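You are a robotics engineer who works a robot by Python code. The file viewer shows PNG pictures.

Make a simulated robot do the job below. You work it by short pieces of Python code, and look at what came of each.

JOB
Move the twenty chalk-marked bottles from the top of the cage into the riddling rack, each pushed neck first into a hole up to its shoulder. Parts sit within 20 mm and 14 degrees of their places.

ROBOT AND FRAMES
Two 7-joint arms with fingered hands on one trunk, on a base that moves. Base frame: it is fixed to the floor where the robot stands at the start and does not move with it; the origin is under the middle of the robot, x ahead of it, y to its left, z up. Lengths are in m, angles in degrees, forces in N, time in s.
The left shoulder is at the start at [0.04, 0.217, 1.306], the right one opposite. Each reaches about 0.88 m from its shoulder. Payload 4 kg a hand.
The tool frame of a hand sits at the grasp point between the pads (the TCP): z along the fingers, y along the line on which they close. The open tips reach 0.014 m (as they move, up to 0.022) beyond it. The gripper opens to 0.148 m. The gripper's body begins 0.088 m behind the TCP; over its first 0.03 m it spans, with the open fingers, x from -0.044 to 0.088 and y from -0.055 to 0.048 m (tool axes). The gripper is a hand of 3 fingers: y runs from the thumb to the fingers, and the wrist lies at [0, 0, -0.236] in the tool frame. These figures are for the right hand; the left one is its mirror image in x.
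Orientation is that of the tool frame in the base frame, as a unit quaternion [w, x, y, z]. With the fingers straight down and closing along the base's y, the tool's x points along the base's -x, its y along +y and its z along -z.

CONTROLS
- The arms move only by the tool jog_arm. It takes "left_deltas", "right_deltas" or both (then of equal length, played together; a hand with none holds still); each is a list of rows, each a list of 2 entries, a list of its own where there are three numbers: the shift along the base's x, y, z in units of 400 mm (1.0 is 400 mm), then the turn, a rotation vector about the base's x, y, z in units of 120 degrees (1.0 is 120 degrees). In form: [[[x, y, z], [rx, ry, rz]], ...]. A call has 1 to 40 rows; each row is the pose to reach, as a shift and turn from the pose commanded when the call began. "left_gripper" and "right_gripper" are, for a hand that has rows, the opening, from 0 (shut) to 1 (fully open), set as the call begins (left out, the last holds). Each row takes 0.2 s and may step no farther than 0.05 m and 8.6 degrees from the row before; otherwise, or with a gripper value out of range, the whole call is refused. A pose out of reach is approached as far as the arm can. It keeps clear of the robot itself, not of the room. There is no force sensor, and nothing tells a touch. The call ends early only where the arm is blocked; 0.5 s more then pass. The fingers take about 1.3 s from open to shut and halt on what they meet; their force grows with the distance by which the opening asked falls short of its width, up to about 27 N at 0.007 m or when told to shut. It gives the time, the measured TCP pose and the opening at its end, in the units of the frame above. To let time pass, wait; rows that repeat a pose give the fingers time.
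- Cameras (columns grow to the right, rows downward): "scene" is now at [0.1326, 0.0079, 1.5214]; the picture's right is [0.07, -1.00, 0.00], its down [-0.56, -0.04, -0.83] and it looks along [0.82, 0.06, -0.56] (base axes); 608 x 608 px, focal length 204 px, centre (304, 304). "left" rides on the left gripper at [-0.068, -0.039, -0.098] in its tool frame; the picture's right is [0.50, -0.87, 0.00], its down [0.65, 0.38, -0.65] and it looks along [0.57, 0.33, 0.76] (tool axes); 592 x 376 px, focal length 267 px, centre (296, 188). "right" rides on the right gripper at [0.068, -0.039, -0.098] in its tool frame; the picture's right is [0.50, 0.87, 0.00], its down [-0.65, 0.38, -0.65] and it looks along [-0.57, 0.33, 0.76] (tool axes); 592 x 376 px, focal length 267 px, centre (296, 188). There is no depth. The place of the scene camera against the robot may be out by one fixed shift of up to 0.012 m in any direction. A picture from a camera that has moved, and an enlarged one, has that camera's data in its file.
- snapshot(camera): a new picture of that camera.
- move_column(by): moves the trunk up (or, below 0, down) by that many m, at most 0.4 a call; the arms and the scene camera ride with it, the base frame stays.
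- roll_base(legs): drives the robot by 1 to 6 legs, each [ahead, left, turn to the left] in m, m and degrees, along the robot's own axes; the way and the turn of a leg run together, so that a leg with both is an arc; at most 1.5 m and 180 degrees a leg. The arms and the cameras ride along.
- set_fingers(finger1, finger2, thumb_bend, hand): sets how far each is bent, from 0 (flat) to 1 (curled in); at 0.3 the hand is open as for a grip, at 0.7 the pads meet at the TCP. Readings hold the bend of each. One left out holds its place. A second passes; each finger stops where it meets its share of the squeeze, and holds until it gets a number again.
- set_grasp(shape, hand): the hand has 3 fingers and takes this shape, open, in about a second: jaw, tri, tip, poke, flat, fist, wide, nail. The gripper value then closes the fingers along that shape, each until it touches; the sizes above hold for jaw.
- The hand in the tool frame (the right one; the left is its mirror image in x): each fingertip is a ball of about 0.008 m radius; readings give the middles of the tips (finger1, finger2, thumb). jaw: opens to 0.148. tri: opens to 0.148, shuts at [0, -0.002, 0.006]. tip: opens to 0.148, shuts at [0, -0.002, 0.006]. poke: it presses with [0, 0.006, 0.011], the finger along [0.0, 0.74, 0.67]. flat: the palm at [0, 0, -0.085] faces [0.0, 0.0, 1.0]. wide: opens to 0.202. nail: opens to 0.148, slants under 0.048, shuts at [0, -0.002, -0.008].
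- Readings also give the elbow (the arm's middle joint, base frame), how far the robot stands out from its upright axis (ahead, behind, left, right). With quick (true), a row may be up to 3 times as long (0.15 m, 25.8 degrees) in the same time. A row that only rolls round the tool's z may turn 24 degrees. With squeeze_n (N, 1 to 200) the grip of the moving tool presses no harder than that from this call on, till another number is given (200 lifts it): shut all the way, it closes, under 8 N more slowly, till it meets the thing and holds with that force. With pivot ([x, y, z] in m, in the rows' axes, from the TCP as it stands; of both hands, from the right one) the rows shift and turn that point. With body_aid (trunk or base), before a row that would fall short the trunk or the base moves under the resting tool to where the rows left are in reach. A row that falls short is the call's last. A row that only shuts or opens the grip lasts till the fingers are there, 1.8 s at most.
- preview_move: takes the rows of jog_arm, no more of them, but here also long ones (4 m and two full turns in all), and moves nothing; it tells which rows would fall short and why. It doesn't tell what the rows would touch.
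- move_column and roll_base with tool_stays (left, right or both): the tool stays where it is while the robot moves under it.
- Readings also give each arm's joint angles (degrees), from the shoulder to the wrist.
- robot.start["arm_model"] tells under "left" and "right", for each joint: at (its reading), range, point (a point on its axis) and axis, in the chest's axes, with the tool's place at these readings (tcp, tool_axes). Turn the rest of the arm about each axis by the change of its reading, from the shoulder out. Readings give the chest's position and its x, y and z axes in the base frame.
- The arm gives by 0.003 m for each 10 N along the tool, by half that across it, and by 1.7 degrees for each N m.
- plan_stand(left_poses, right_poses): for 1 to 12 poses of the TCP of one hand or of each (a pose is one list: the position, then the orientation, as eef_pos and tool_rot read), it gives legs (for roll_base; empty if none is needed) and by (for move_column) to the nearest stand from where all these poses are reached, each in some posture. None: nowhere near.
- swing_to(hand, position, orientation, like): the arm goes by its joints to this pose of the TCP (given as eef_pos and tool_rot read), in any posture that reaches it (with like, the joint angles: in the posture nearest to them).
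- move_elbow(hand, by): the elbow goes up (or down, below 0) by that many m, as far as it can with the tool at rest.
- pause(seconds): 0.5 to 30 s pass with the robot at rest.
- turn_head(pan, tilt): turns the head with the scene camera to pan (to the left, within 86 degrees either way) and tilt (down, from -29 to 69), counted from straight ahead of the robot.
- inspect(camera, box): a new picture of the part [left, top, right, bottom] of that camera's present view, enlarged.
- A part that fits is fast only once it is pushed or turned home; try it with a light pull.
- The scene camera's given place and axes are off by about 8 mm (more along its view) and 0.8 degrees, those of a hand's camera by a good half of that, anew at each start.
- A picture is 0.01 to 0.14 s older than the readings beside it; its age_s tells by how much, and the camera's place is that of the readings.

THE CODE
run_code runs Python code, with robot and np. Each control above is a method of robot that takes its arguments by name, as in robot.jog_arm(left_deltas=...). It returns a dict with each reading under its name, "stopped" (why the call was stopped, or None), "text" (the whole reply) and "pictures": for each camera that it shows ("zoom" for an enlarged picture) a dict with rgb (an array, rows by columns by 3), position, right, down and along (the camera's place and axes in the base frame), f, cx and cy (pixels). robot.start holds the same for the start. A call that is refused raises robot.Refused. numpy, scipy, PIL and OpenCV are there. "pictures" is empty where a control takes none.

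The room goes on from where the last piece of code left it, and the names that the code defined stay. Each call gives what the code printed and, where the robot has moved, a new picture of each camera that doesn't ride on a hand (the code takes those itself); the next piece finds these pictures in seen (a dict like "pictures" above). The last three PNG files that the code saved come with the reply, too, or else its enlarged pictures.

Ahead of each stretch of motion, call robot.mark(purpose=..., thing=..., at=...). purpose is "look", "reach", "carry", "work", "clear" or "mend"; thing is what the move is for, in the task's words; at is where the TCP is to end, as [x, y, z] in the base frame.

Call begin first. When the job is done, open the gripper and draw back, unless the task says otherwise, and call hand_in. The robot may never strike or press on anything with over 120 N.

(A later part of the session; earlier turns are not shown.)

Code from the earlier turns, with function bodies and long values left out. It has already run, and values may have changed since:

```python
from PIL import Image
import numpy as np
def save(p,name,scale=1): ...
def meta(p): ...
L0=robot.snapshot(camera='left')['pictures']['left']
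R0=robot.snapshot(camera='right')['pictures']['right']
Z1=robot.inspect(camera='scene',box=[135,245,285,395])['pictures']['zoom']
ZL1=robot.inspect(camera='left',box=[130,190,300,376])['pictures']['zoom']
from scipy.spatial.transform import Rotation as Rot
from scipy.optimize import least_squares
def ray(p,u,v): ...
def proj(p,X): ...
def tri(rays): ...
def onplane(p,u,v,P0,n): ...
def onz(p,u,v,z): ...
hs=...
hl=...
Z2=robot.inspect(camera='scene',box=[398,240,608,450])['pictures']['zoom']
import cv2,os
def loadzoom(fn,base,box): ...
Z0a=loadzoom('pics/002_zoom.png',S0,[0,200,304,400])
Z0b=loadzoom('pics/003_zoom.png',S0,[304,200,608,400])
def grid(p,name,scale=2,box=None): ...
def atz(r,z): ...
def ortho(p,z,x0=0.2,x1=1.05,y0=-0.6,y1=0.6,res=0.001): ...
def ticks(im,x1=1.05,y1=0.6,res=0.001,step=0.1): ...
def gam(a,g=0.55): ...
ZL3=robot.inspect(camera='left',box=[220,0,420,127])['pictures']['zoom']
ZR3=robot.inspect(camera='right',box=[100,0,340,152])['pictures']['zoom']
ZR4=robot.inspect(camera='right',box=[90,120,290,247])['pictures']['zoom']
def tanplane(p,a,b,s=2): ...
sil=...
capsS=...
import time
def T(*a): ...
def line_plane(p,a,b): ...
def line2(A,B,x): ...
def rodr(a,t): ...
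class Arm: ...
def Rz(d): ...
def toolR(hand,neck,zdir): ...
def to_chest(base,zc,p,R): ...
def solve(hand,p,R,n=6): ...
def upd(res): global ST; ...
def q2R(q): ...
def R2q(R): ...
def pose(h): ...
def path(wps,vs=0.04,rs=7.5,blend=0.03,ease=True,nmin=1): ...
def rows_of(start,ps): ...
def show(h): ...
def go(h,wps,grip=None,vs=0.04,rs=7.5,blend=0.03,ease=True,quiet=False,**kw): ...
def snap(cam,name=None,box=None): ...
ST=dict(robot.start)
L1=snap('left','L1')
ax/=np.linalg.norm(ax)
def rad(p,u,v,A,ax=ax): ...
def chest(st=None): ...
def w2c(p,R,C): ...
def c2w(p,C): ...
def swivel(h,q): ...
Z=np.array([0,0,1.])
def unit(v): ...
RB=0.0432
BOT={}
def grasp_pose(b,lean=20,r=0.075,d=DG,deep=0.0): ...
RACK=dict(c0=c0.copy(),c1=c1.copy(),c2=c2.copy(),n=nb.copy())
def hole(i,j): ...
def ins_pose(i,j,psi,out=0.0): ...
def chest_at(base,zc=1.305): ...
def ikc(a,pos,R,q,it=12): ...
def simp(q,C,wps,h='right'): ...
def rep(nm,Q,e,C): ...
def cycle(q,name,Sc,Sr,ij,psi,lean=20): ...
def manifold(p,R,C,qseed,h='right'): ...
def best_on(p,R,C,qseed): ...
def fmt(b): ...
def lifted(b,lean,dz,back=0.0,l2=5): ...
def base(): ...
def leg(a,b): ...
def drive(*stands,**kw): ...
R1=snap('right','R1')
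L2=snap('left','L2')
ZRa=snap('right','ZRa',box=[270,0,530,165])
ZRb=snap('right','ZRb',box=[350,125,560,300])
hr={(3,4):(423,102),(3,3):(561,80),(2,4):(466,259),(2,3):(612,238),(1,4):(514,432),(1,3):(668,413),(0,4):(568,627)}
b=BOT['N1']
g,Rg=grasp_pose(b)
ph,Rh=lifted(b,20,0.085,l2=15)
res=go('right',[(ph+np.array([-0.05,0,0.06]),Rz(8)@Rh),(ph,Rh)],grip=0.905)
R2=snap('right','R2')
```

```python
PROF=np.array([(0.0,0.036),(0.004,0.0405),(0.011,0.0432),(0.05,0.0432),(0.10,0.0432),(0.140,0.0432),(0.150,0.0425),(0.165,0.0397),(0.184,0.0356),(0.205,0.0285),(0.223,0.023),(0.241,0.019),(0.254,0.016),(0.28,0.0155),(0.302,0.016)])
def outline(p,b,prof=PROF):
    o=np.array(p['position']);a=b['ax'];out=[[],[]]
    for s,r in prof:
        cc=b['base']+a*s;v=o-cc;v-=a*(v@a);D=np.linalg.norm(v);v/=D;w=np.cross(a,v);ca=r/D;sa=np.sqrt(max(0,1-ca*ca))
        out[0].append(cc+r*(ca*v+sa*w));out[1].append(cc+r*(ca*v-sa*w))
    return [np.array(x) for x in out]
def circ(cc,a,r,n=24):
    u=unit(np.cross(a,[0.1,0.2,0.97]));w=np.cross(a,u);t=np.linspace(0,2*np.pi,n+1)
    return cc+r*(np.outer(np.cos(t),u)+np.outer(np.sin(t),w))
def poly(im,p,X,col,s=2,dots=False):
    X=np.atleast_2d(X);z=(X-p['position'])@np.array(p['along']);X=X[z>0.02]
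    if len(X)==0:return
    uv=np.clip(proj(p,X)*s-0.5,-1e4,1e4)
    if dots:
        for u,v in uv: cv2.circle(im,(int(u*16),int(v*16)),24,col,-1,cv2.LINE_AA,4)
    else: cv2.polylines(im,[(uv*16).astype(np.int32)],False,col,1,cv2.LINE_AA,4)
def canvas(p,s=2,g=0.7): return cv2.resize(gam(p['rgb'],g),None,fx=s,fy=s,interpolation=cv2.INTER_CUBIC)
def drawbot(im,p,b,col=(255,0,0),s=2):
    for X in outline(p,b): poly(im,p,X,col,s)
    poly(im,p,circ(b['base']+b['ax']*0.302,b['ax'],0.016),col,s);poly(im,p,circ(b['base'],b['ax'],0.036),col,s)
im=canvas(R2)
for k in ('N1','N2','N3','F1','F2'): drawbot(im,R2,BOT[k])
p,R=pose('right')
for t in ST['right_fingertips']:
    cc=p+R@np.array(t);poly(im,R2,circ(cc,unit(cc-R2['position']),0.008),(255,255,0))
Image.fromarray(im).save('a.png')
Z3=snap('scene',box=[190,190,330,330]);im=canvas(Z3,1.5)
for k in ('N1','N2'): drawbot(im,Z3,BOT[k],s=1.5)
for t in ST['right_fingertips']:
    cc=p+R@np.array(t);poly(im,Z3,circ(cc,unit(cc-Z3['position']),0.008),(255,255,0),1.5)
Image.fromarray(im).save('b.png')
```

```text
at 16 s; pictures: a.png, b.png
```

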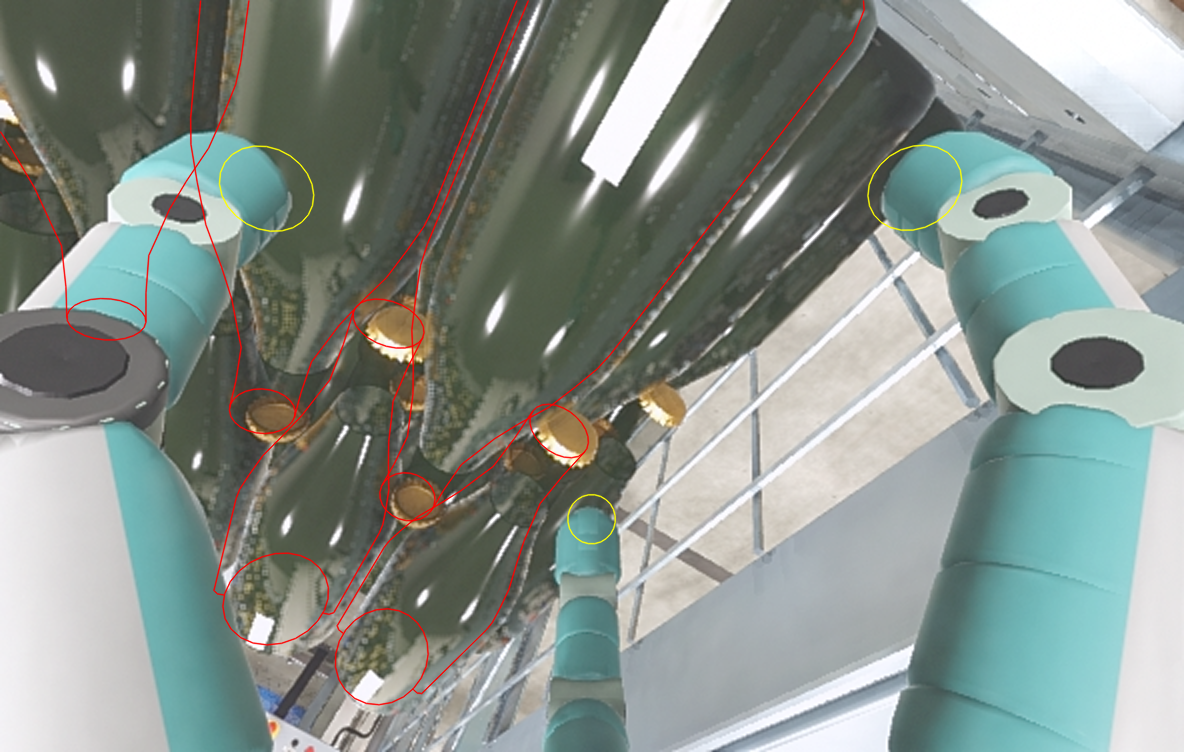

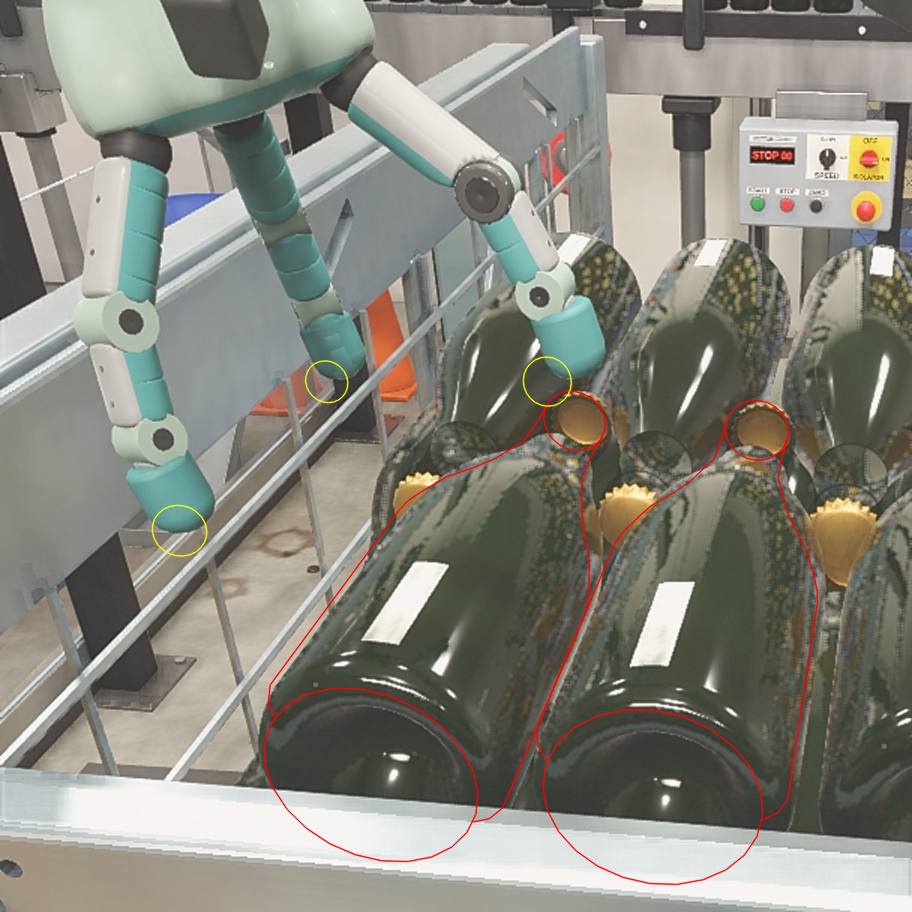

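```python
def fitline(P):
    w=np.ones(len(P))
    for _ in range(8):
        m=(P*w[:,None]).sum(0)/w.sum();U,S_,V=np.linalg.svd((P-m)*np.sqrt(w)[:,None],full_matrices=False);n=V[1];r=(P-m)@n
        w=1/(1+(r/0.25)**2)**1.5
    return n,n@m,np.median(np.abs(r))
def quads(p,thr=150,minA=25):
    a=np.asarray(p['rgb']).astype(np.float32).min(2);s=4
    A=cv2.resize(a,None,fx=s,fy=s,interpolation=cv2.INTER_CUBIC)
    m=(A>thr).astype(np.uint8)
    cs,_=cv2.findContours(m,cv2.RETR_EXTERNAL,cv2.CHAIN_APPROX_NONE);out=[]
    for cn in cs:
        ar=cv2.contourArea(cn)/s/s
        if ar<minA or ar>40000: continue
        P=(cn[:,0].astype(float)+0.5)/s
        out.append(dict(P=P,area=ar,c=P.mean(0),cn=cn))
    return out
def mark_corners(b,roll=0.0,s0=0.018,s1=0.073,w=0.0125):
    a=b['ax'];f=np.cross(Z,a);up=np.cos(roll)*Z+np.sin(roll)*f;sd=np.cross(up,a)
    return np.array([b['base']+a*s+up*RB+sd*sg*w/2 for s,sg in ((s0,1),(s1,1),(s1,-1),(s0,-1))])
def fit_quad(P,q,H,W):
    """P contour points, q predicted corners -> refined corners (nan where a side is not seen)."""
    q=q.copy();ok=np.ones(4,bool)
    for it in range(5):
        L=[];D=[]
        for k in range(4):
            A,B=q[k],q[(k+1)%4];t=np.clip(((P-A)@(B-A))/((B-A)@(B-A)+1e-9),0,1);D.append((np.linalg.norm(P-A-np.outer(t,B-A),axis=1),t))
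        lab=np.argmin([d for d,t in D],0)
        for k in range(4):
            d,t=D[k];sel=(lab==k)&(t>0.12)&(t<0.88)&(P[:,0]>1)&(P[:,1]>1)&(P[:,0]<W-1)&(P[:,1]<H-1)&(d<(12 if it<2 else 2))
            A,B=q[k],q[(k+1)%4];n0=unit([A[1]-B[1],B[0]-A[0]])
            ok[k]=sel.sum()>=6
            if ok[k]:
                n,o,r=fitline(P[sel])
                if abs(n@n0)<0.9: n=n0;o=np.median(P[sel]@n0)
                ok[k]=r<0.35
            else: n,o=n0,n0@A
            L.append((n,o))
        for k in range(4):
            M=np.array([L[k-1][0],L[k][0]])
            if abs(np.linalg.det(M))>0.1: q[k]=np.linalg.solve(M,[L[k-1][1],L[k][1]])
    res=q.copy()
    for k in range(4):
        if not(ok[k] and ok[k-1]) or np.linalg.norm(P-q[k],axis=1).min()>2.0: res[k]=np.nan
    return res
MK={k:mark_corners(b) for k,b in BOT.items()}
def find_marks(p,names=None,tol=0.02,thr=150):
    Q=quads(p,thr);H,W=p['rgb'].shape[:2];out={}
    for k in (names or MK):
        X=MK[k];z=(X.mean(0)-p['position'])@np.array(p['along'])
        if z<0.04: continue
        q=proj(p,X);ins=(q[:,0]>2)&(q[:,1]>2)&(q[:,0]<W-2)&(q[:,1]<H-2)
        if ins.sum()<2: continue
        m=np.zeros((H,W),np.uint8);cv2.fillPoly(m,[(np.clip(q,-2000,2000)*16).astype(np.int32)],1,shift=4)
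        ar=abs(cv2.contourArea(q.astype(np.float32)))*(1 if ins.all() else m.sum()/max(1,abs(cv2.contourArea(q.astype(np.float32)))))
        if ar<25: continue
        yy,xx=np.nonzero(m);cc=np.array([xx.mean(),yy.mean()])+0.5
        cand=[x for x in Q if 0.5<x['area']/ar<2.0 and np.linalg.norm(x['c']-cc)<tol*p['f']/z+2]
        if not cand: continue
        x=min(cand,key=lambda x:np.linalg.norm(x['c']-cc)/(tol*p['f']/z)+abs(np.log(x['area']/ar)))
        M=cv2.moments(x['cn']);cx=np.array([M['m10'],M['m01']])/M['m00']/4+0.125
        r=fit_quad(x['P'],q+cx-cc,H,W)
        if np.isfinite(r[:,0]).any(): out[k]=r
    return out
def tag(p,cam,stand,view): p['cam']=cam;p['stand']=stand;p['view']=view;return p
VIEWS=[tag(Z0a,'scene',0,'S0'),tag(Z0b,'scene',0,'S0'),tag(Z2,'scene',0,'S1'),tag(L0,'left',0,'L0'),tag(R0,'right',0,'R0'),tag(L1,'left',0,'L1'),tag(R1,'right',1,'R1'),tag(R2,'right',1,'R2'),tag(Z3,'scene',1,'S2')]
Z4=tag(snap('scene',box=[230,210,410,330]),'scene',1,'S2');VIEWS.append(Z4)
tiles=[]
for p in VIEWS:
    p['marks']=find_marks(p);im=np.asarray(p['rgb']).astype(np.uint8).copy()
    for k,r in p['marks'].items():
        for u,v in r:
            if np.isfinite(u): cv2.circle(im,(int(u),int(v)),2,(255,0,0),-1)
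        u,v=np.nanmean(r,0);cv2.putText(im,k,(int(u)+6,int(v)),0,0.4,(0,255,255),1)
    print(p['view'],{k:int(np.isfinite(r[:,0]).sum()) for k,r in p['marks'].items()})
    tiles.append(im[:376,:592] if im.shape[0]<400 else im[120:496,8:600])
Image.fromarray(np.vstack([np.hstack(tiles[0:2]),np.hstack(tiles[2:4]),np.hstack(tiles[4:6])])).save('a.png')
Image.fromarray(np.vstack([np.hstack(tiles[6:8]),np.hstack(tiles[8:10])])).save('b.png')
```

```text
S0 {'N1': 4, 'F1': 4, 'N2': 4, 'F2': 4, 'N3': 4, 'N4': 4, 'N5': 4, 'F5': 4}
S0 {'N6': 4, 'F6': 4, 'N7': 4, 'F7': 4, 'N8': 4, 'N9': 4, 'F9': 4, 'N10': 4}
S1 {'N1': 2, 'N2': 1, 'N3': 4}
L0 {'N2': 4, 'N3': 4, 'N4': 2}
R0 {'F1': 3, 'F2': 4, 'F3': 4, 'F4': 4, 'N5': 1, 'N6': 2, 'F6': 2, 'N7': 3, 'F7': 4, 'N8': 4, 'F8': 4, 'N9': 2}
L1 {'N2': 2, 'N3': 4, 'N4': 2, 'N5': 2}
R1 {}
R2 {'F2': 4}
S2 {'N1': 4, 'N2': 4, 'F3': 4}
S2 {'N1': 4, 'F1': 1, 'N2': 4, 'F2': 4, 'N3': 4, 'F3': 4, 'F4': 4}
at 16 s; pictures: a.png, b.png
```

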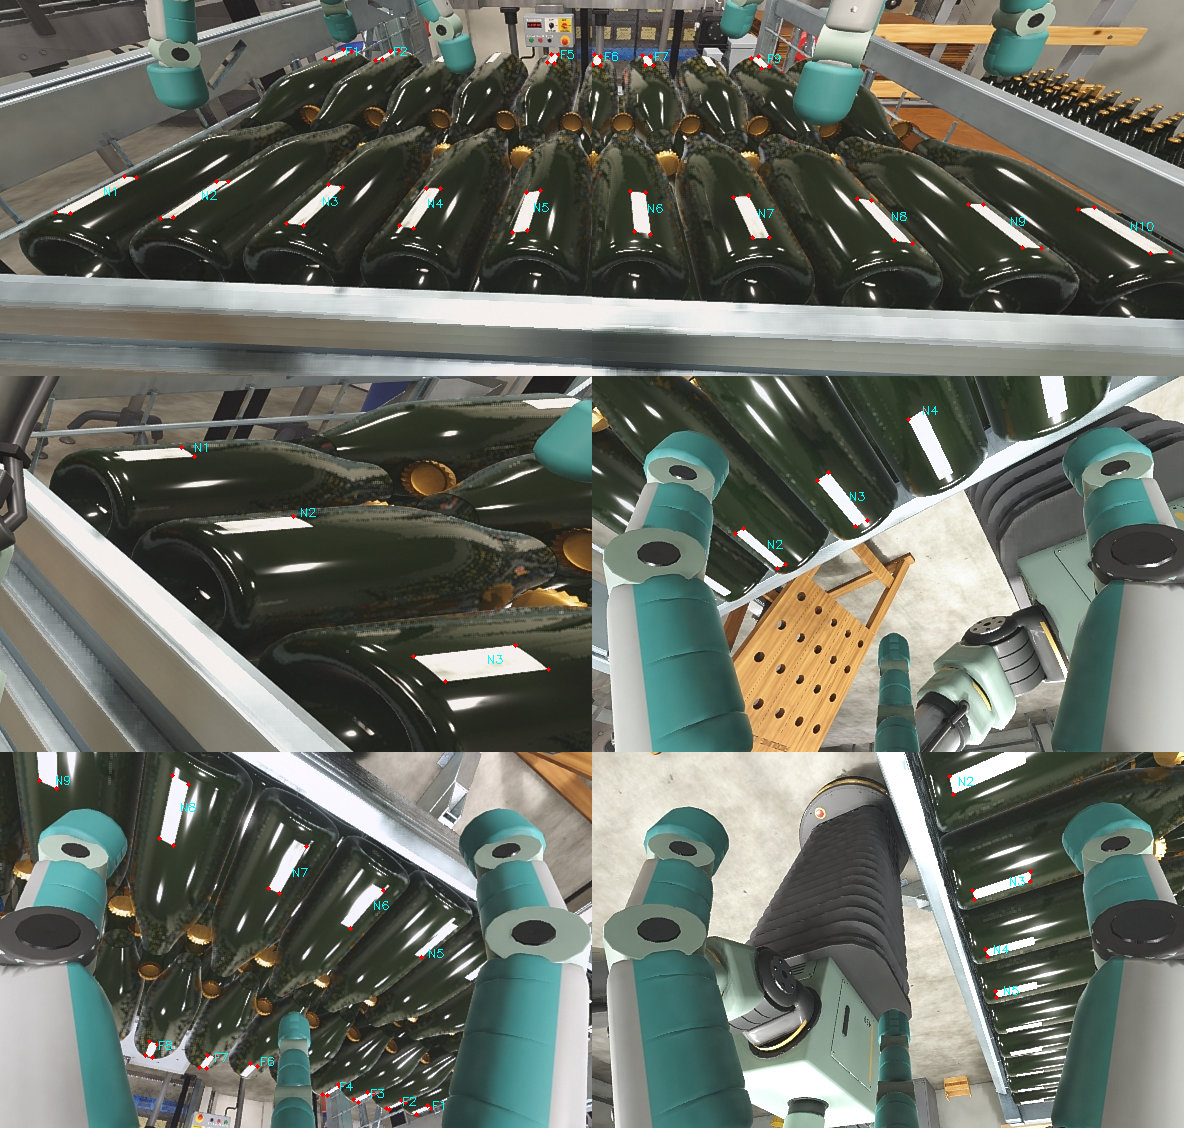

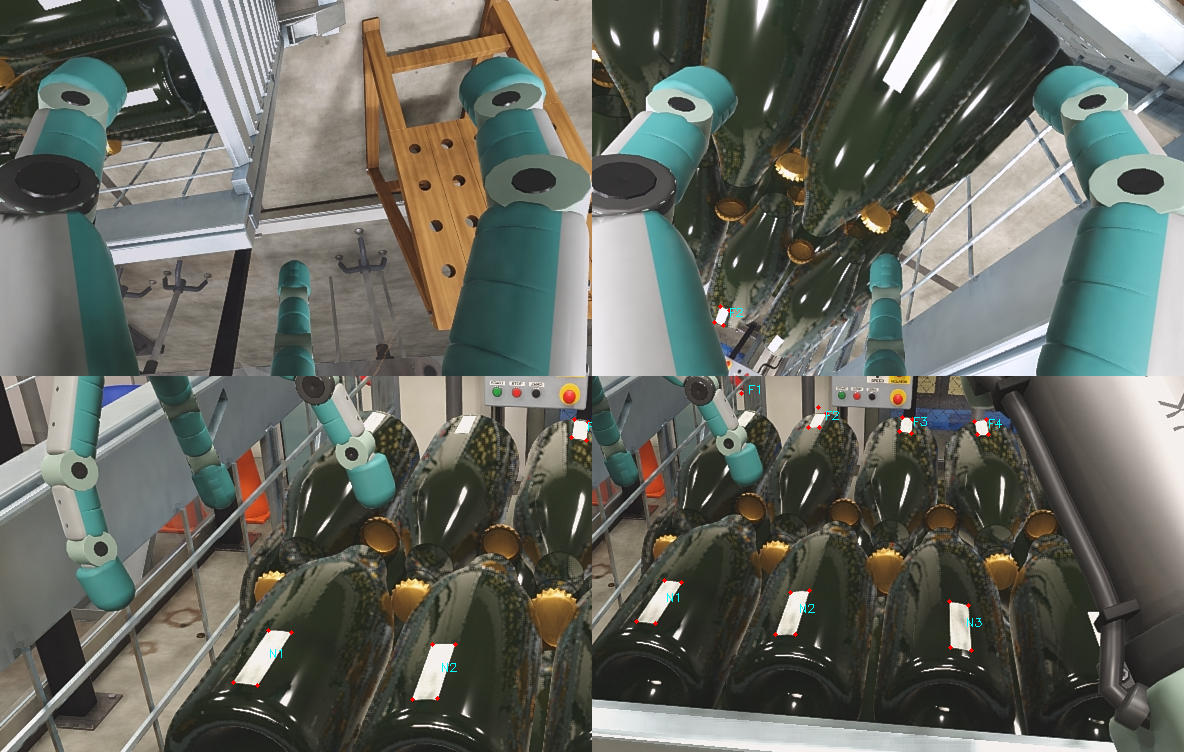

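```python
for p,cam,sd,v in ((Z1,'scene',0,'S1'),(ZL1,'left',0,'L0'),(ZRb,'right',1,'R1'),(ZL3,'left',0,'L0'),(ZR3,'right',0,'R0'),(ZR4,'right',0,'R0')): tag(p,cam,sd,v)
OBS=[]
def addmark(p,k,ci,uv,w=1.0): OBS.append(('mark',p,k,ci,np.array(uv,float),w))
for p in VIEWS:
    for k,r in p['marks'].items():
        if p is Z4 and k in('F1','F2'): continue
        for ci in range(4):
            if np.isfinite(r[ci,0]): addmark(p,k,ci,r[ci],1.0 if k[0]=='N' else 0.5)
def manual(p,k,uvs):
    q=proj(p,MK[k]);uvs=np.array(uvs,float)
    best=min((((i,j)) for i in range(4) for j in range(4) if {i,j} in ({0,3},{1,2})),key=lambda ij:np.linalg.norm(q[ij[0]]-uvs[0])+np.linalg.norm(q[ij[1]]-uvs[1]))
    for ci,uv in zip(best,uvs): addmark(p,k,ci,uv)
manual(R2,'N1',[(581.5/2,160/2),(617.5/2,186.5/2)]);manual(R1,'N1',[(306/2,177/2),(315/2,201/2)])
for i in range(4):
    for j in range(5):
        OBS.append(('hole',Z1,i,j,np.array(hs[i][j])+0.25,1.0))
        if hl[i][j]: OBS.append(('hole',ZL1,i,j,np.array(hl[i][j])+0.25,1.0))
for (i,j),uv in hr.items(): OBS.append(('hole',ZRb,i,j,np.array(uv)/2,1.0))
for k,(p,x,y) in enumerate(capsS): OBS.append(('cap',p,'N%d'%(k+1),0,np.array([x/2,y/2+100]),0.5))
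for p,k,uv in ((ZR4,'N8',(357/2,590/2)),(ZR4,'N7',(716/2,695/2)),(R2,'N1',(418/2,503/2)),(R2,'N2',(277/2,419/2)),(Z3,'N1',(582/1.5,420/1.5)),(Z3,'N2',(761/1.5,429/1.5)),
               (ZR4,'F9',(190/2,188/2)),(ZR4,'F8',(648/2,354/2)),(R2,'F2',(398/2,326/2)),(R2,'F1',(569/2,433/2))): OBS.append(('cap',p,k,0,np.array(uv),0.5))
for k,(p,a_,b_) in sil.items():
    for uv in (a_,b_): OBS.append(('sil',p,'N'+k[:-1],0,np.array(uv)/2,1.0))
for k,uv in (('N1',(856,66)),('N1',(700,250)),('N1',(552,0)),('N1',(455,225)),('N2',(528,0)),('N2',(440,215)),('N2',(226,10))): OBS.append(('sil',R2,k,0,np.array(uv)/2,0.3))
class Par:
    def __init__(s): s.v={};s.m={};s.s={}
    def add(s,k,v,sig):
        if k not in s.v: v=np.atleast_1d(np.array(v,float));s.v[k]=v.copy();s.m[k]=v.copy();s.s[k]=np.ones(len(v))*sig
PAR=Par();dg=np.radians(1)
PAR.add('cam_scene',np.zeros(6),np.r_[0.005,0.005,0.008,[0.6*dg]*3]);PAR.add('shift',np.zeros(3),0.006)
for h in ('left','right'): PAR.add('cam_'+h,np.zeros(6),np.r_[0.003,0.003,0.004,[0.35*dg]*3])
PAR.add('cage',[0.3585,0.4585,1.279,0.023,0.094,0.4965],[0.02,0.02,0.02,0.02,0.003,0.02]);PAR.add('dims',[0.073,0.0125,0.30,0.304,0.0432],[0.01,0.003,0.01,0.01,0.002])
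for k in BOT: PAR.add(k,np.zeros(4),[0.003,0.0007,0.003,0.25])
PAR.add('rack',np.r_[hole(1.5,2),0,np.radians(26),0,0.122,0.157],[0.1,0.1,0.1,0.1,0.1,0.004,0.01,0.01])
def bot_of(V,k):
    x0,y0,z0,yaw,pitch,dx=V['cage'];n=int(k[1:])-1;a=np.array([np.cos(yaw),np.sin(yaw),0]);f=np.cross(Z,a);d=V[k]
    o=np.array([x0-0.023*0.6585,y0,z0])-f*pitch*n+f*d[1]+a*d[0]
    aa=np.array([np.cos(yaw+d[2]),np.sin(yaw+d[2]),0])
    return dict(base=o,ax=aa,roll=d[3]) if k[0]=='N' else dict(base=o+a*dx+f*pitch/2,ax=-aa,roll=d[3])
def rack_of(V):
    r=V['rack'];R=Rot.from_euler('ZXY',[r[3],-r[4],r[5]]).as_matrix()
    c2=R[:,0]*r[6];c1=-R[:,2]*r[7];return dict(c0=r[:3]-1.5*c1-2*c2,c1=c1,c2=c2,n=-R[:,1])
STANDS={0:np.array([0.0011,-0.0013,-0.1]),1:base()}
def corr(p,V=None,stand=True):
    V=V or PAR.v;B=np.stack([p['right'],p['down'],p['along']],1);U,_,W=np.linalg.svd(B);B=U@W;e=V['cam_'+p['cam']]
    pos=np.array(p['position'])+B@e[:3];B=B@Rot.from_rotvec(e[3:]).as_matrix()
    sd=p.get('stand');bs=STANDS[sd] if sd is not None else np.array(p['st']['robot x, y, heading'])
    if p['cam']=='scene': pos=pos+Rz(bs[2])@V['shift']
    v=V.get('v_%s'%p.get('view'))
    if v is not None and stand: pos=pos+v[:3];B=Rot.from_rotvec(v[3:]).as_matrix()@B
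    s=V.get('st_%s'%sd)
    if s is not None and stand:
        o=np.array([bs[0],bs[1],0]);Rr=Rz(np.degrees(s[2]));pos=o+Rr@(pos-o)+np.array([s[0],s[1],0]);B=Rr@B
    q=dict(p);q.update(position=pos,right=B[:,0],down=B[:,1],along=B[:,2]);return q
def resid(V,obs):
    cc={};bb={};mk={};rk=rack_of(V);out=[];s1,w,Lin,Lout,rb=V['dims']
    for typ,p,a,b,uv,wt in obs:
        if id(p) not in cc: cc[id(p)]=corr(p,V)
        q=cc[id(p)]
        if typ=='hole': X=rk['c0']+a*rk['c1']+b*rk['c2']
        elif typ=='pt': X=V[a]
        else:
            if a not in bb: bb[a]=bot_of(V,a);mk[a]=mark_corners(bb[a],bb[a]['roll'],0.018,s1,w)
            B=bb[a]
            if typ=='mark': X=mk[a][b]
            elif typ=='cap': X=B['base']+B['ax']*(Lin if (q['position']-B['base']-0.3*B['ax'])@B['ax']<0 else Lout)
            elif typ=='sil':
                o,d=ray(q,*uv);n=unit(np.cross(d,B['ax']));out.append([(abs((o-B['base'])@n)-rb)/0.0004*wt,0]);continue
        sg=0.4+0.0004*q['f']
        out.append((proj(q,X)[0]-uv)*wt/sg)
    return np.array(out)
def adjust(obs,keys=None,verbose=True):
    for o in obs:
        p=o[1]
        if p.get('view'): PAR.add('v_'+p['view'],np.zeros(6),np.r_[[0.0005]*3,[0.1*dg]*3])
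        if p.get('stand'): PAR.add('st_%s'%p['stand'],np.zeros(3),[0.003,0.003,0.2*dg])
    keys=keys or list(PAR.v);n=np.cumsum([0]+[len(PAR.v[k]) for k in keys])
    m=np.concatenate([PAR.m[k] for k in keys]);sg=np.concatenate([PAR.s[k] for k in keys]);x0=(np.concatenate([PAR.v[k] for k in keys])-m)/sg
    def un(x):
        V=dict(PAR.v);y=m+x*sg
        for i,k in enumerate(keys): V[k]=y[n[i]:n[i+1]]
        return V
    def F(x):
        r=resid(un(x),obs);e=np.linalg.norm(r,axis=1,keepdims=True)+1e-9;r=r*np.sqrt(4*np.log1p(e*e/4))/e
        return np.r_[r.ravel(),x]
    s=least_squares(F,x0,max_nfev=25);PAR.v.update(un(s.x));cov=np.sqrt(np.diag(np.linalg.inv(s.jac.T@s.jac)))*sg
    PAR.sd={k:cov[n[i]:n[i+1]] for i,k in enumerate(keys)}
    r=np.linalg.norm(resid(PAR.v,obs),axis=1)
    if verbose: print('n',len(r),'median',np.median(r).round(2),'>3:',[(o[0],o[1]['view'],o[2],o[3],round(e,1)) for o,e in zip(obs,r) if e>3][:25])
    return r
t=time.time();r=adjust(OBS);print(time.time()-t)
for k in ['cam_scene','shift','cam_left','cam_right','cage','dims','rack','st_1','N1','N2']: print(k,PAR.v[k],PAR.sd[k])
```

```text
n 261 median 0.44 >3: [('mark', 'S0', 'N4', 0, np.float64(3.2)), ('mark', 'R1', 'N1', 3, np.float64(3.6))]
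42.13420867919922
cam_scene [-0.0049  0.0034  0.0037  0.0069 -0.0038 -0.0064] [0.0008 0.0035 0.0023 0.0014 0.002  0.0016]
shift [-0.0006  0.0017 -0.0023] [0.001  0.001  0.0042]
cam_left [-0.0033 -0.0004 -0.0005 -0.0092 -0.0046  0.0052] [0.0008 0.0015 0.0019 0.002  0.0023 0.0025]
cam_right [ 0.0019  0.0023  0.0017  0.0018 -0.0012 -0.0025] [0.001  0.0017 0.0017 0.0018 0.0019 0.0021]
cage [0.3567 0.4639 1.2722 0.0279 0.0951 0.5178] [0.0014 0.001  0.0022 0.0023 0.0002 0.0022]
dims [0.0725 0.0125 0.3124 0.3164 0.0437] [0.0002 0.0001 0.001  0.0016 0.0002]
rack [-0.4316  1.1696  0.8463  0.026   0.5218 -0.0008  0.126   0.1611] [0.0041 0.006  0.0046 0.0051 0.0032 0.0027 0.0008 0.0009]
st_1 [-0.0003 -0.0004  0.0004] [0.0011 0.0014 0.0017]
N1 [ 0.0022  0.0002  0.0019 -0.0436] [0.0011 0.0005 0.0022 0.0104]
N2 [ 0.0002 -0.0001  0.0016  0.1094] [0.001  0.0005 0.0021 0.0118]
at 16 s; pictures: none, as the robot has not moved
```

```python
def refresh():
    global RB,ax
    V=PAR.v;RB=V['dims'][4];ax=np.array([np.cos(V['cage'][3]),np.sin(V['cage'][3]),0])
    for k in BOT: BOT[k]=bot_of(V,k);MK[k]=mark_corners(BOT[k],BOT[k]['roll'],0.018,V['dims'][0],V['dims'][1])
    RACK.update(rack_of(V))
refresh()
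q=corr(ZR4);b=BOT['N8'];b7=BOT['N7']
def rad2(q,uv,b):
    o,d=ray(q,uv[0]/2,uv[1]/2);n=unit(np.cross(d,b['ax']));t=np.linalg.lstsq(np.stack([d,-b['ax']],1),b['base']-o,rcond=None)[0];return round(float(t[1]),3),round(abs(float((o-b['base'])@n)),4)
print([rad2(q,uv,b) for uv in ((775,0),(735,110),(700,195),(660,255),(620,305),(560,360),(520,405),(490,445),(465,478),(438,545),(428,598))])
print([rad2(q,uv,b) for uv in ((237,20),(236,120),(250,200),(275,280),(298,345),(310,410),(316,450),(292,520),(285,585))])
print([rad2(q,uv,b7) for uv in ((815,0),(770,120),(738,210),(724,290),(720,400),(722,490),(716,560))])
PROF=np.array([(0.0,0.036),(0.004,0.041),(0.011,0.0437),(0.05,0.0437),(0.10,0.0437),(0.145,0.0437),(0.156,0.043),(0.172,0.0402),(0.192,0.036),(0.214,0.029),(0.232,0.0233),(0.251,0.0192),(0.265,0.0163),(0.29,0.016),(0.315,0.0163)])
def drawbot(im,p,b,col=(255,0,0),s=2):
    for X in outline(p,b,PROF): poly(im,p,X,col,s)
    poly(im,p,circ(b['base']+b['ax']*0.314,b['ax'],0.0163),col,s);poly(im,p,circ(b['base'],b['ax'],0.036),col,s)
def drawtips(im,q,s=2,h='right'):
    p,R=pose(h)
    for t in ST[h+'_fingertips']:
        cc=p+R@np.array(t);poly(im,q,circ(cc,unit(cc-q['position']),0.008),(255,255,0),s)
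q=corr(R2);im=canvas(q)
for k in ('N1','N2','N3','F1','F2'): drawbot(im,q,BOT[k])
drawtips(im,q);Image.fromarray(im).save('a.png')
q=corr(Z3);im=canvas(q,1.5)
for k in ('N1','N2'): drawbot(im,q,BOT[k],s=1.5)
drawtips(im,q,1.5);Image.fromarray(im).save('b.png')
print(hole(3,4),hole(0,0),RACK['n'])
```

```text
[(0.103, 0.0435), (0.13, 0.0439), (0.153, 0.0435), (0.173, 0.0403), (0.19, 0.0362), (0.213, 0.0282), (0.231, 0.0232), (0.247, 0.0197), (0.261, 0.0167), (0.288, 0.0154), (0.31, 0.0168)]
[(0.144, 0.0434), (0.167, 0.0412), (0.187, 0.0368), (0.209, 0.0301), (0.228, 0.0236), (0.248, 0.0187), (0.262, 0.0158), (0.288, 0.0175), (0.314, 0.0159)]
[(0.099, 0.0448), (0.129, 0.0442), (0.153, 0.0433), (0.175, 0.0397), (0.207, 0.0311), (0.236, 0.0221), (0.26, 0.0161)]
[-0.1764  1.0558  0.637 ] [-0.6868  1.2833  1.0556] [ 0.0225 -0.8666  0.4985]
at 16 s; pictures: a.png, b.png
```

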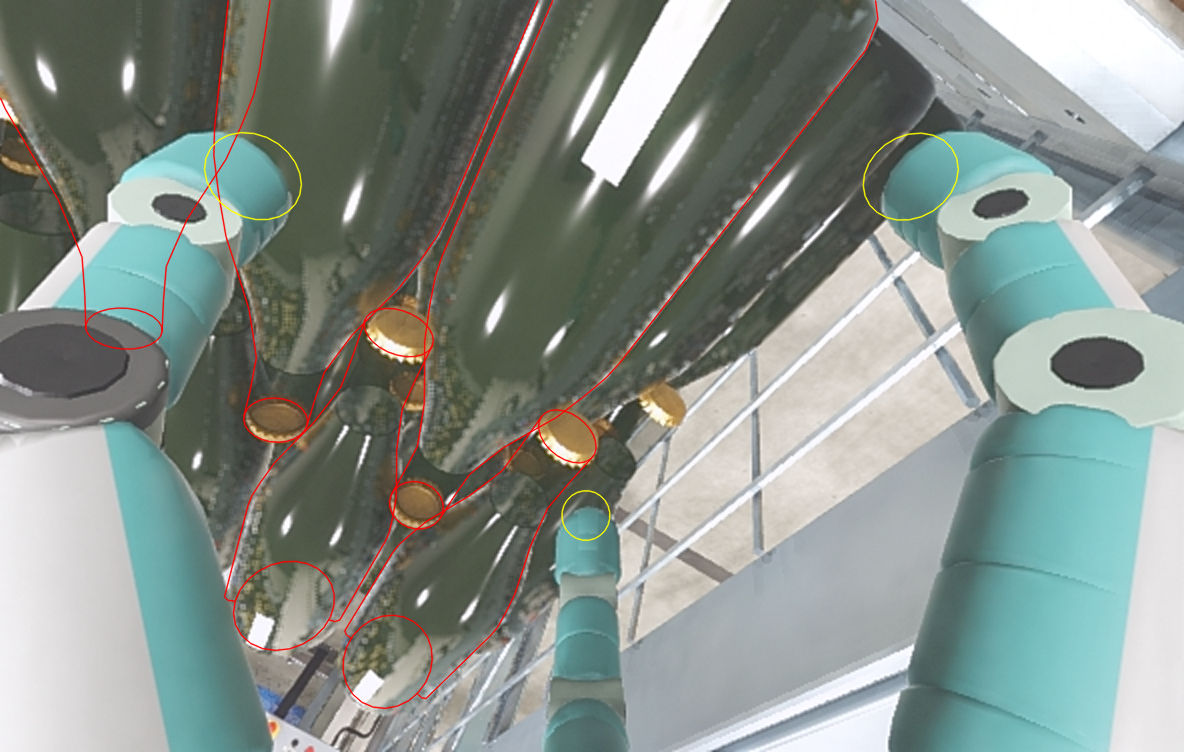

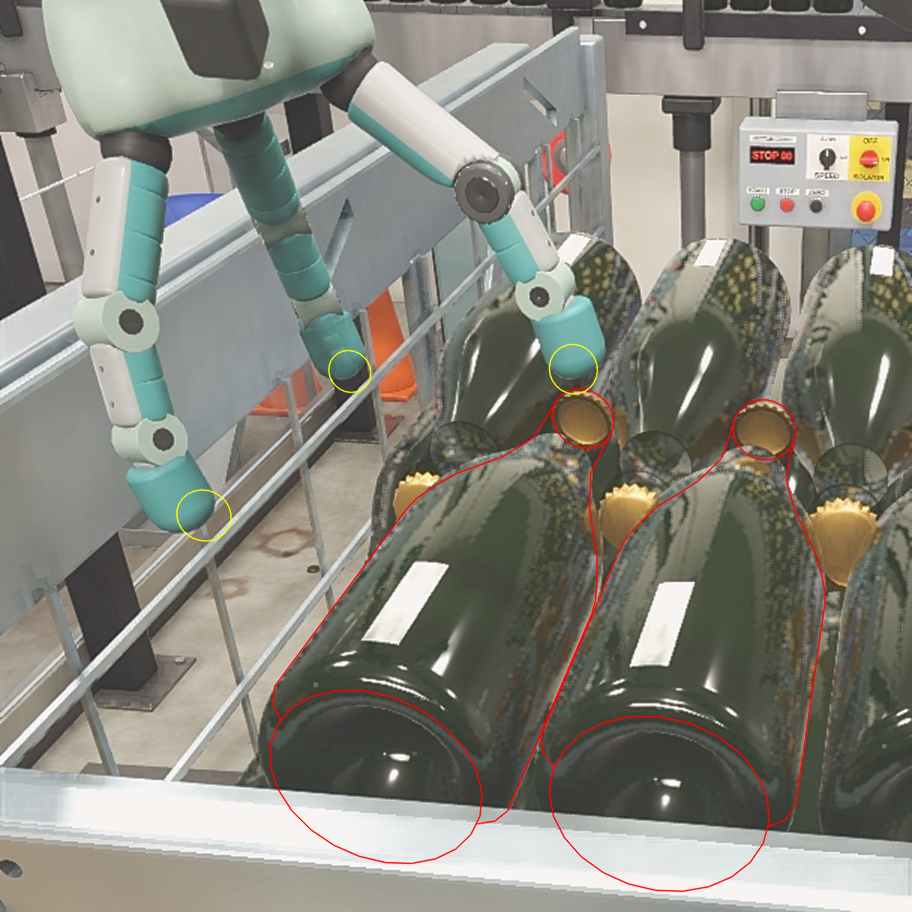

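```python
DG=0.11;AXT=np.array([0,-0.018,0.009])
def grasp_pose(b,lean=20,r=0.075,d=None,deep=0.0):
    d=d or DG;a=b['ax'];f=np.cross(Z,a);f/=np.linalg.norm(f);l=np.radians(lean)
    zt=-(np.cos(l)*Z+np.sin(l)*f);R=toolR('right',a,zt)
    th=b['base']+a*d-0.0475*f+(0.0204-deep)*Z
    return th-R@np.array([0,-r,0.0064]),R
b=BOT['N1'];g,Rg=grasp_pose(b);print(g)
res=go('right',[(g+Z*0.04,Rg),(g,Rg)],vs=0.022,blend=0.015)
print(res['right_fingertips'])
R3=snap('right','R3');q=corr(R3);im=canvas(q)
for k in ('N1','N2'): drawbot(im,q,BOT[k])
drawtips(im,q);Image.fromarray(im).save('a.png')
Z5=snap('scene',box=[215,230,325,340]);q=corr(Z5);im=canvas(q,1.5);drawtips(im,q,1.5);Image.fromarray(im).save('b.png')
```

```text
[0.4529 0.4926 1.2729]
right t 18.1 p [0.4531 0.4923 1.2721] q [0.002, -0.013, 0.985, -0.172] w 0.1337 bend [0.34, 0.34, 0.34] J [119.9, 24.8, -120.2, 64.3, -114.0, 137.2, 118.2] elbow [0.3829, 0.2962, 1.4917] base [-0.1041, 0.2494, 50.1] chest z 1.3342
  rows 6 err mm [ 0.2 -0.3 -0.8] deg [ 0.19  0.04 -0.2 ]
[[0.0651, 0.0362, 0.0065], [-0.0644, 0.0371, 0.0064], [0.001, -0.0747, 0.0063]]
at 18 s; pictures: scene, a.png, b.png
```

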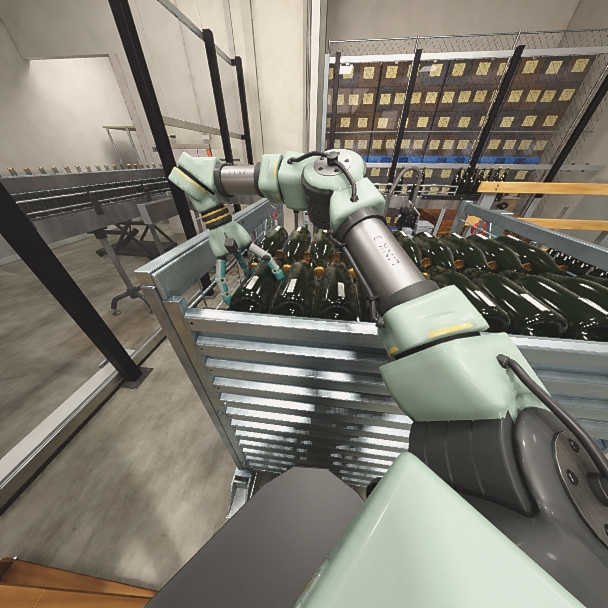

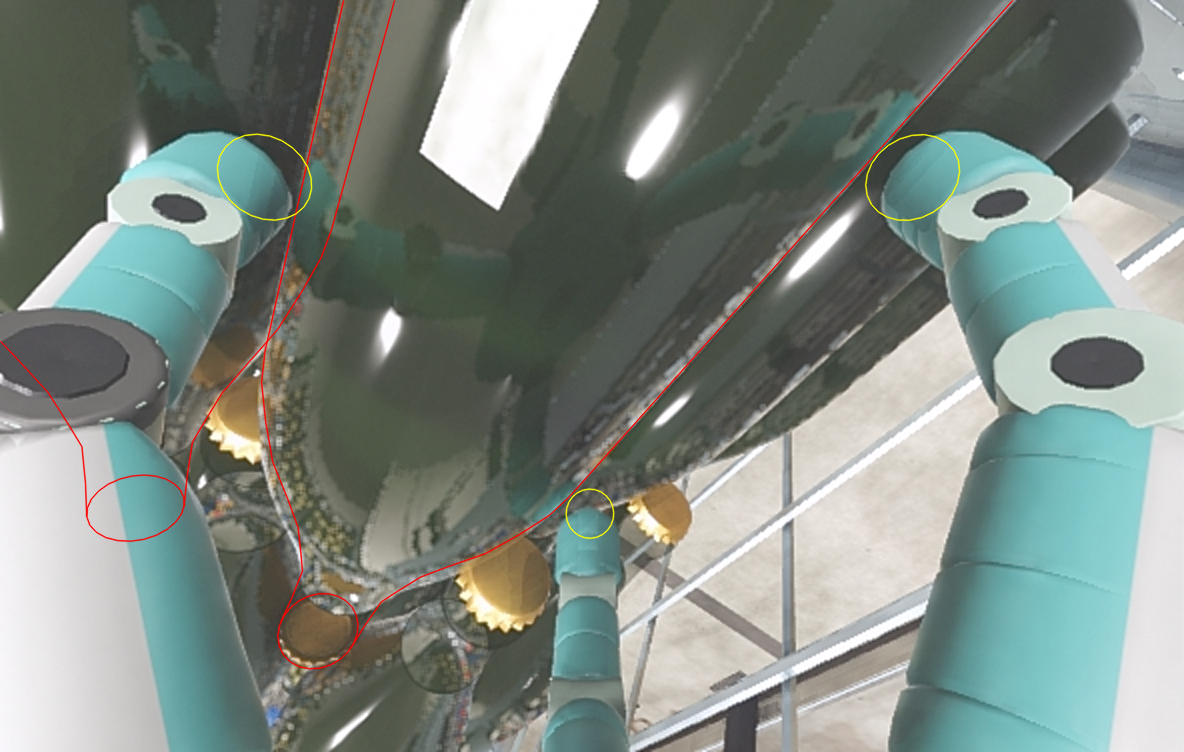

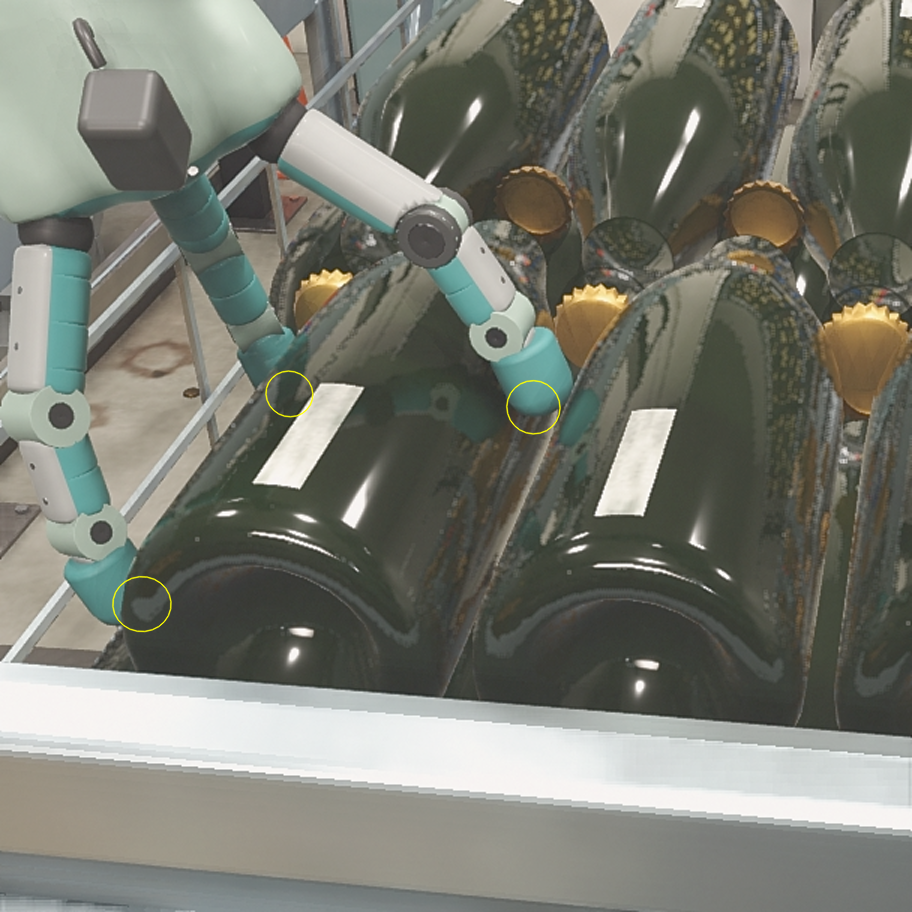

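```python
g,Rg=grasp_pose(b,deep=0.004)
res=go('right',[(g,Rg)]);print(res['right_fingertips'])
res=upd(robot.jog_arm(right_deltas=[[[0,0,0],[0,0,0]]],right_gripper=0.0));show('right');print(res['right_fingertips'])
R4=snap('right','R4');q=corr(R4);im=canvas(q)
for k in ('N1','N2'): drawbot(im,q,BOT[k])
drawtips(im,q);Image.fromarray(im).save('a.png')
Z6=snap('scene',box=[215,230,325,340]);q=corr(Z6);im=canvas(q,1.5);drawtips(im,q,1.5);Image.fromarray(im).save('b.png')
```

```text
right t 18.6 p [0.4504 0.4922 1.2712] q [0.001, -0.012, 0.985, -0.173] w 0.1338 bend [0.34, 0.34, 0.34] J [119.6, 24.9, -119.9, 64.7, -114.0, 136.8, 119.0] elbow [0.3826, 0.2952, 1.492] base [-0.1041, 0.2494, 50.1] chest z 1.3341
  rows 1 err mm [-2.5 -0.4  2.3] deg [ 0.08  0.13 -0.33]
[[0.0651, 0.0362, 0.0065], [-0.0644, 0.0371, 0.0064], [0.001, -0.0747, 0.0063]]
right t 21.0 p [0.4517 0.4941 1.2707] q [0.002, -0.013, 0.985, -0.173] w 0.0965 bend [0.49, 0.49, 0.36] J [119.6, 24.9, -119.8, 64.8, -114.0, 136.8, 119.0] elbow [0.3845, 0.2953, 1.4888] base [-0.1041, 0.2495, 50.1] chest z 1.3334
[[0.0404, 0.0245, 0.0055], [-0.0404, 0.0237, 0.0058], [0.0001, -0.0761, 0.006]]
at 21 s; pictures: scene, a.png, b.png
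```

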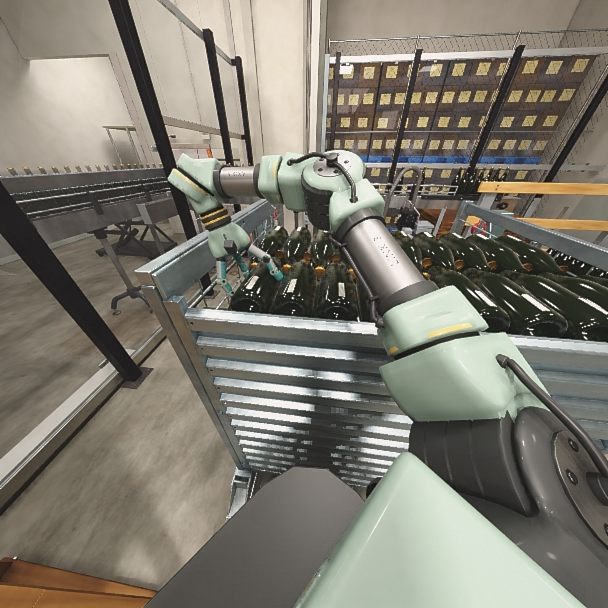

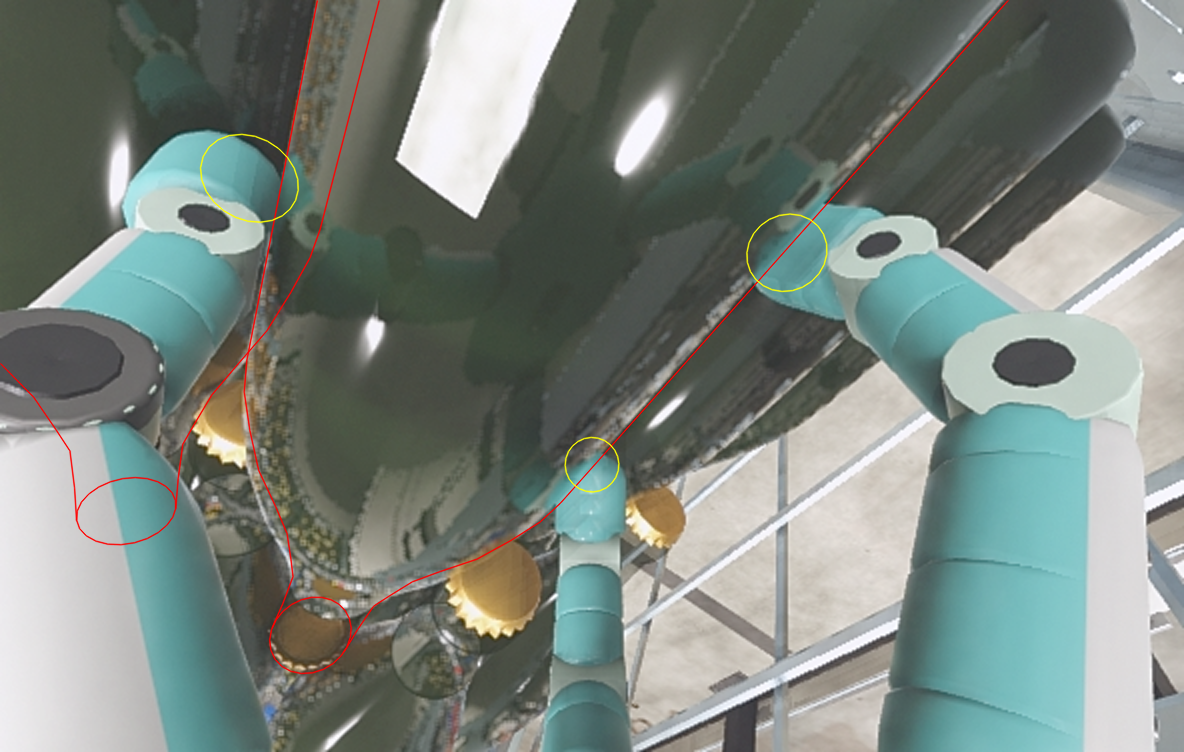

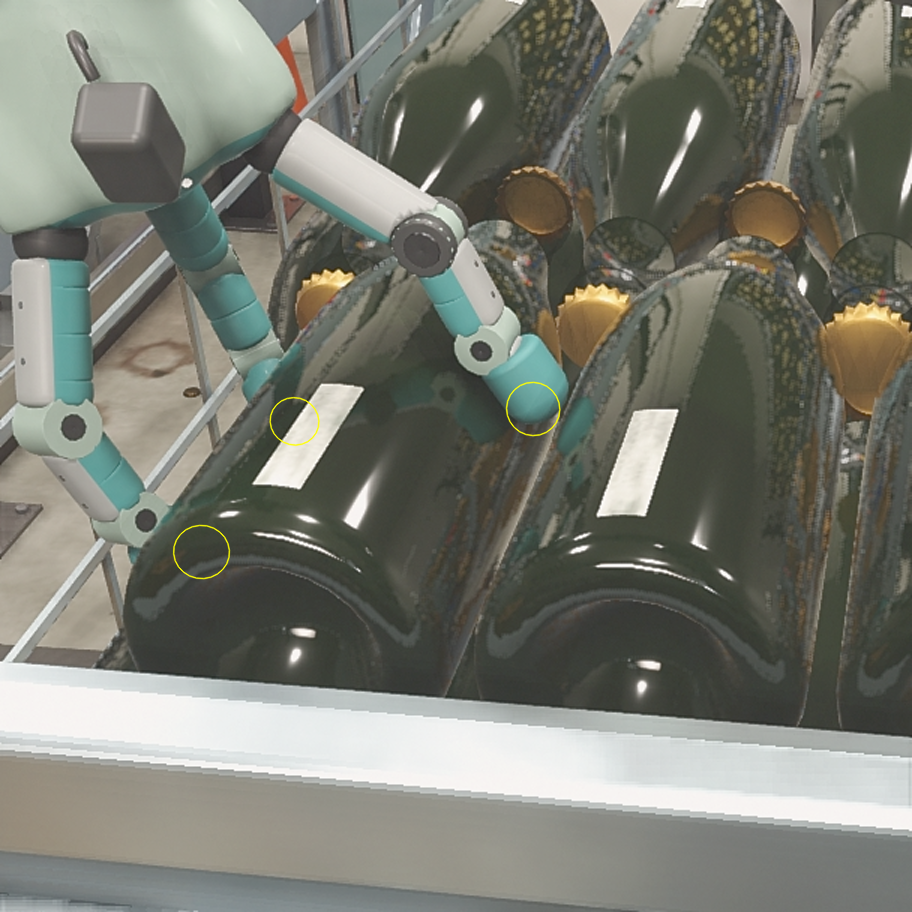

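```python
robot.mark(purpose='carry',thing='chalk-marked bottle 1 to the riddling rack',at=(hole(3,4)+RACK['n']*0.125).round(3).tolist())
p,R=pose('right')
res=go('right',[(p+Z*0.03,R)],vs=0.012);print(res['right_fingertips'])
rr=robot.snapshot(camera='right');print([k for k in rr if k not in('text',)])
R5=snap('right','R5');q=corr(R5);im=canvas(q)
drawtips(im,q);Image.fromarray(im).save('a.png')
Z7=snap('scene',box=[215,220,325,330]);q=corr(Z7);im=canvas(q,1.5);drawtips(im,q,1.5);Image.fromarray(im).save('b.png')
```

```text
right t 22.5 p [0.4493 0.4952 1.3024] q [0.002, -0.013, 0.985, -0.171] w 0.0849 bend [0.54, 0.54, 0.37] J [122.9, 22.9, -122.6, 61.1, -113.4, 140.1, 113.5] elbow [0.3737, 0.2982, 1.5074] base [-0.1041, 0.2495, 50.1] chest z 1.3327
  rows 4 err mm [-2.4  1.1  1.7] deg [0.23 0.   0.  ]
[[0.0319, 0.0208, 0.0068], [-0.0312, 0.0212, 0.0058], [0.0, -0.0753, 0.0057]]
['stopped', 'taken', 'pictures']
at 24 s; pictures: scene, a.png, b.png
```

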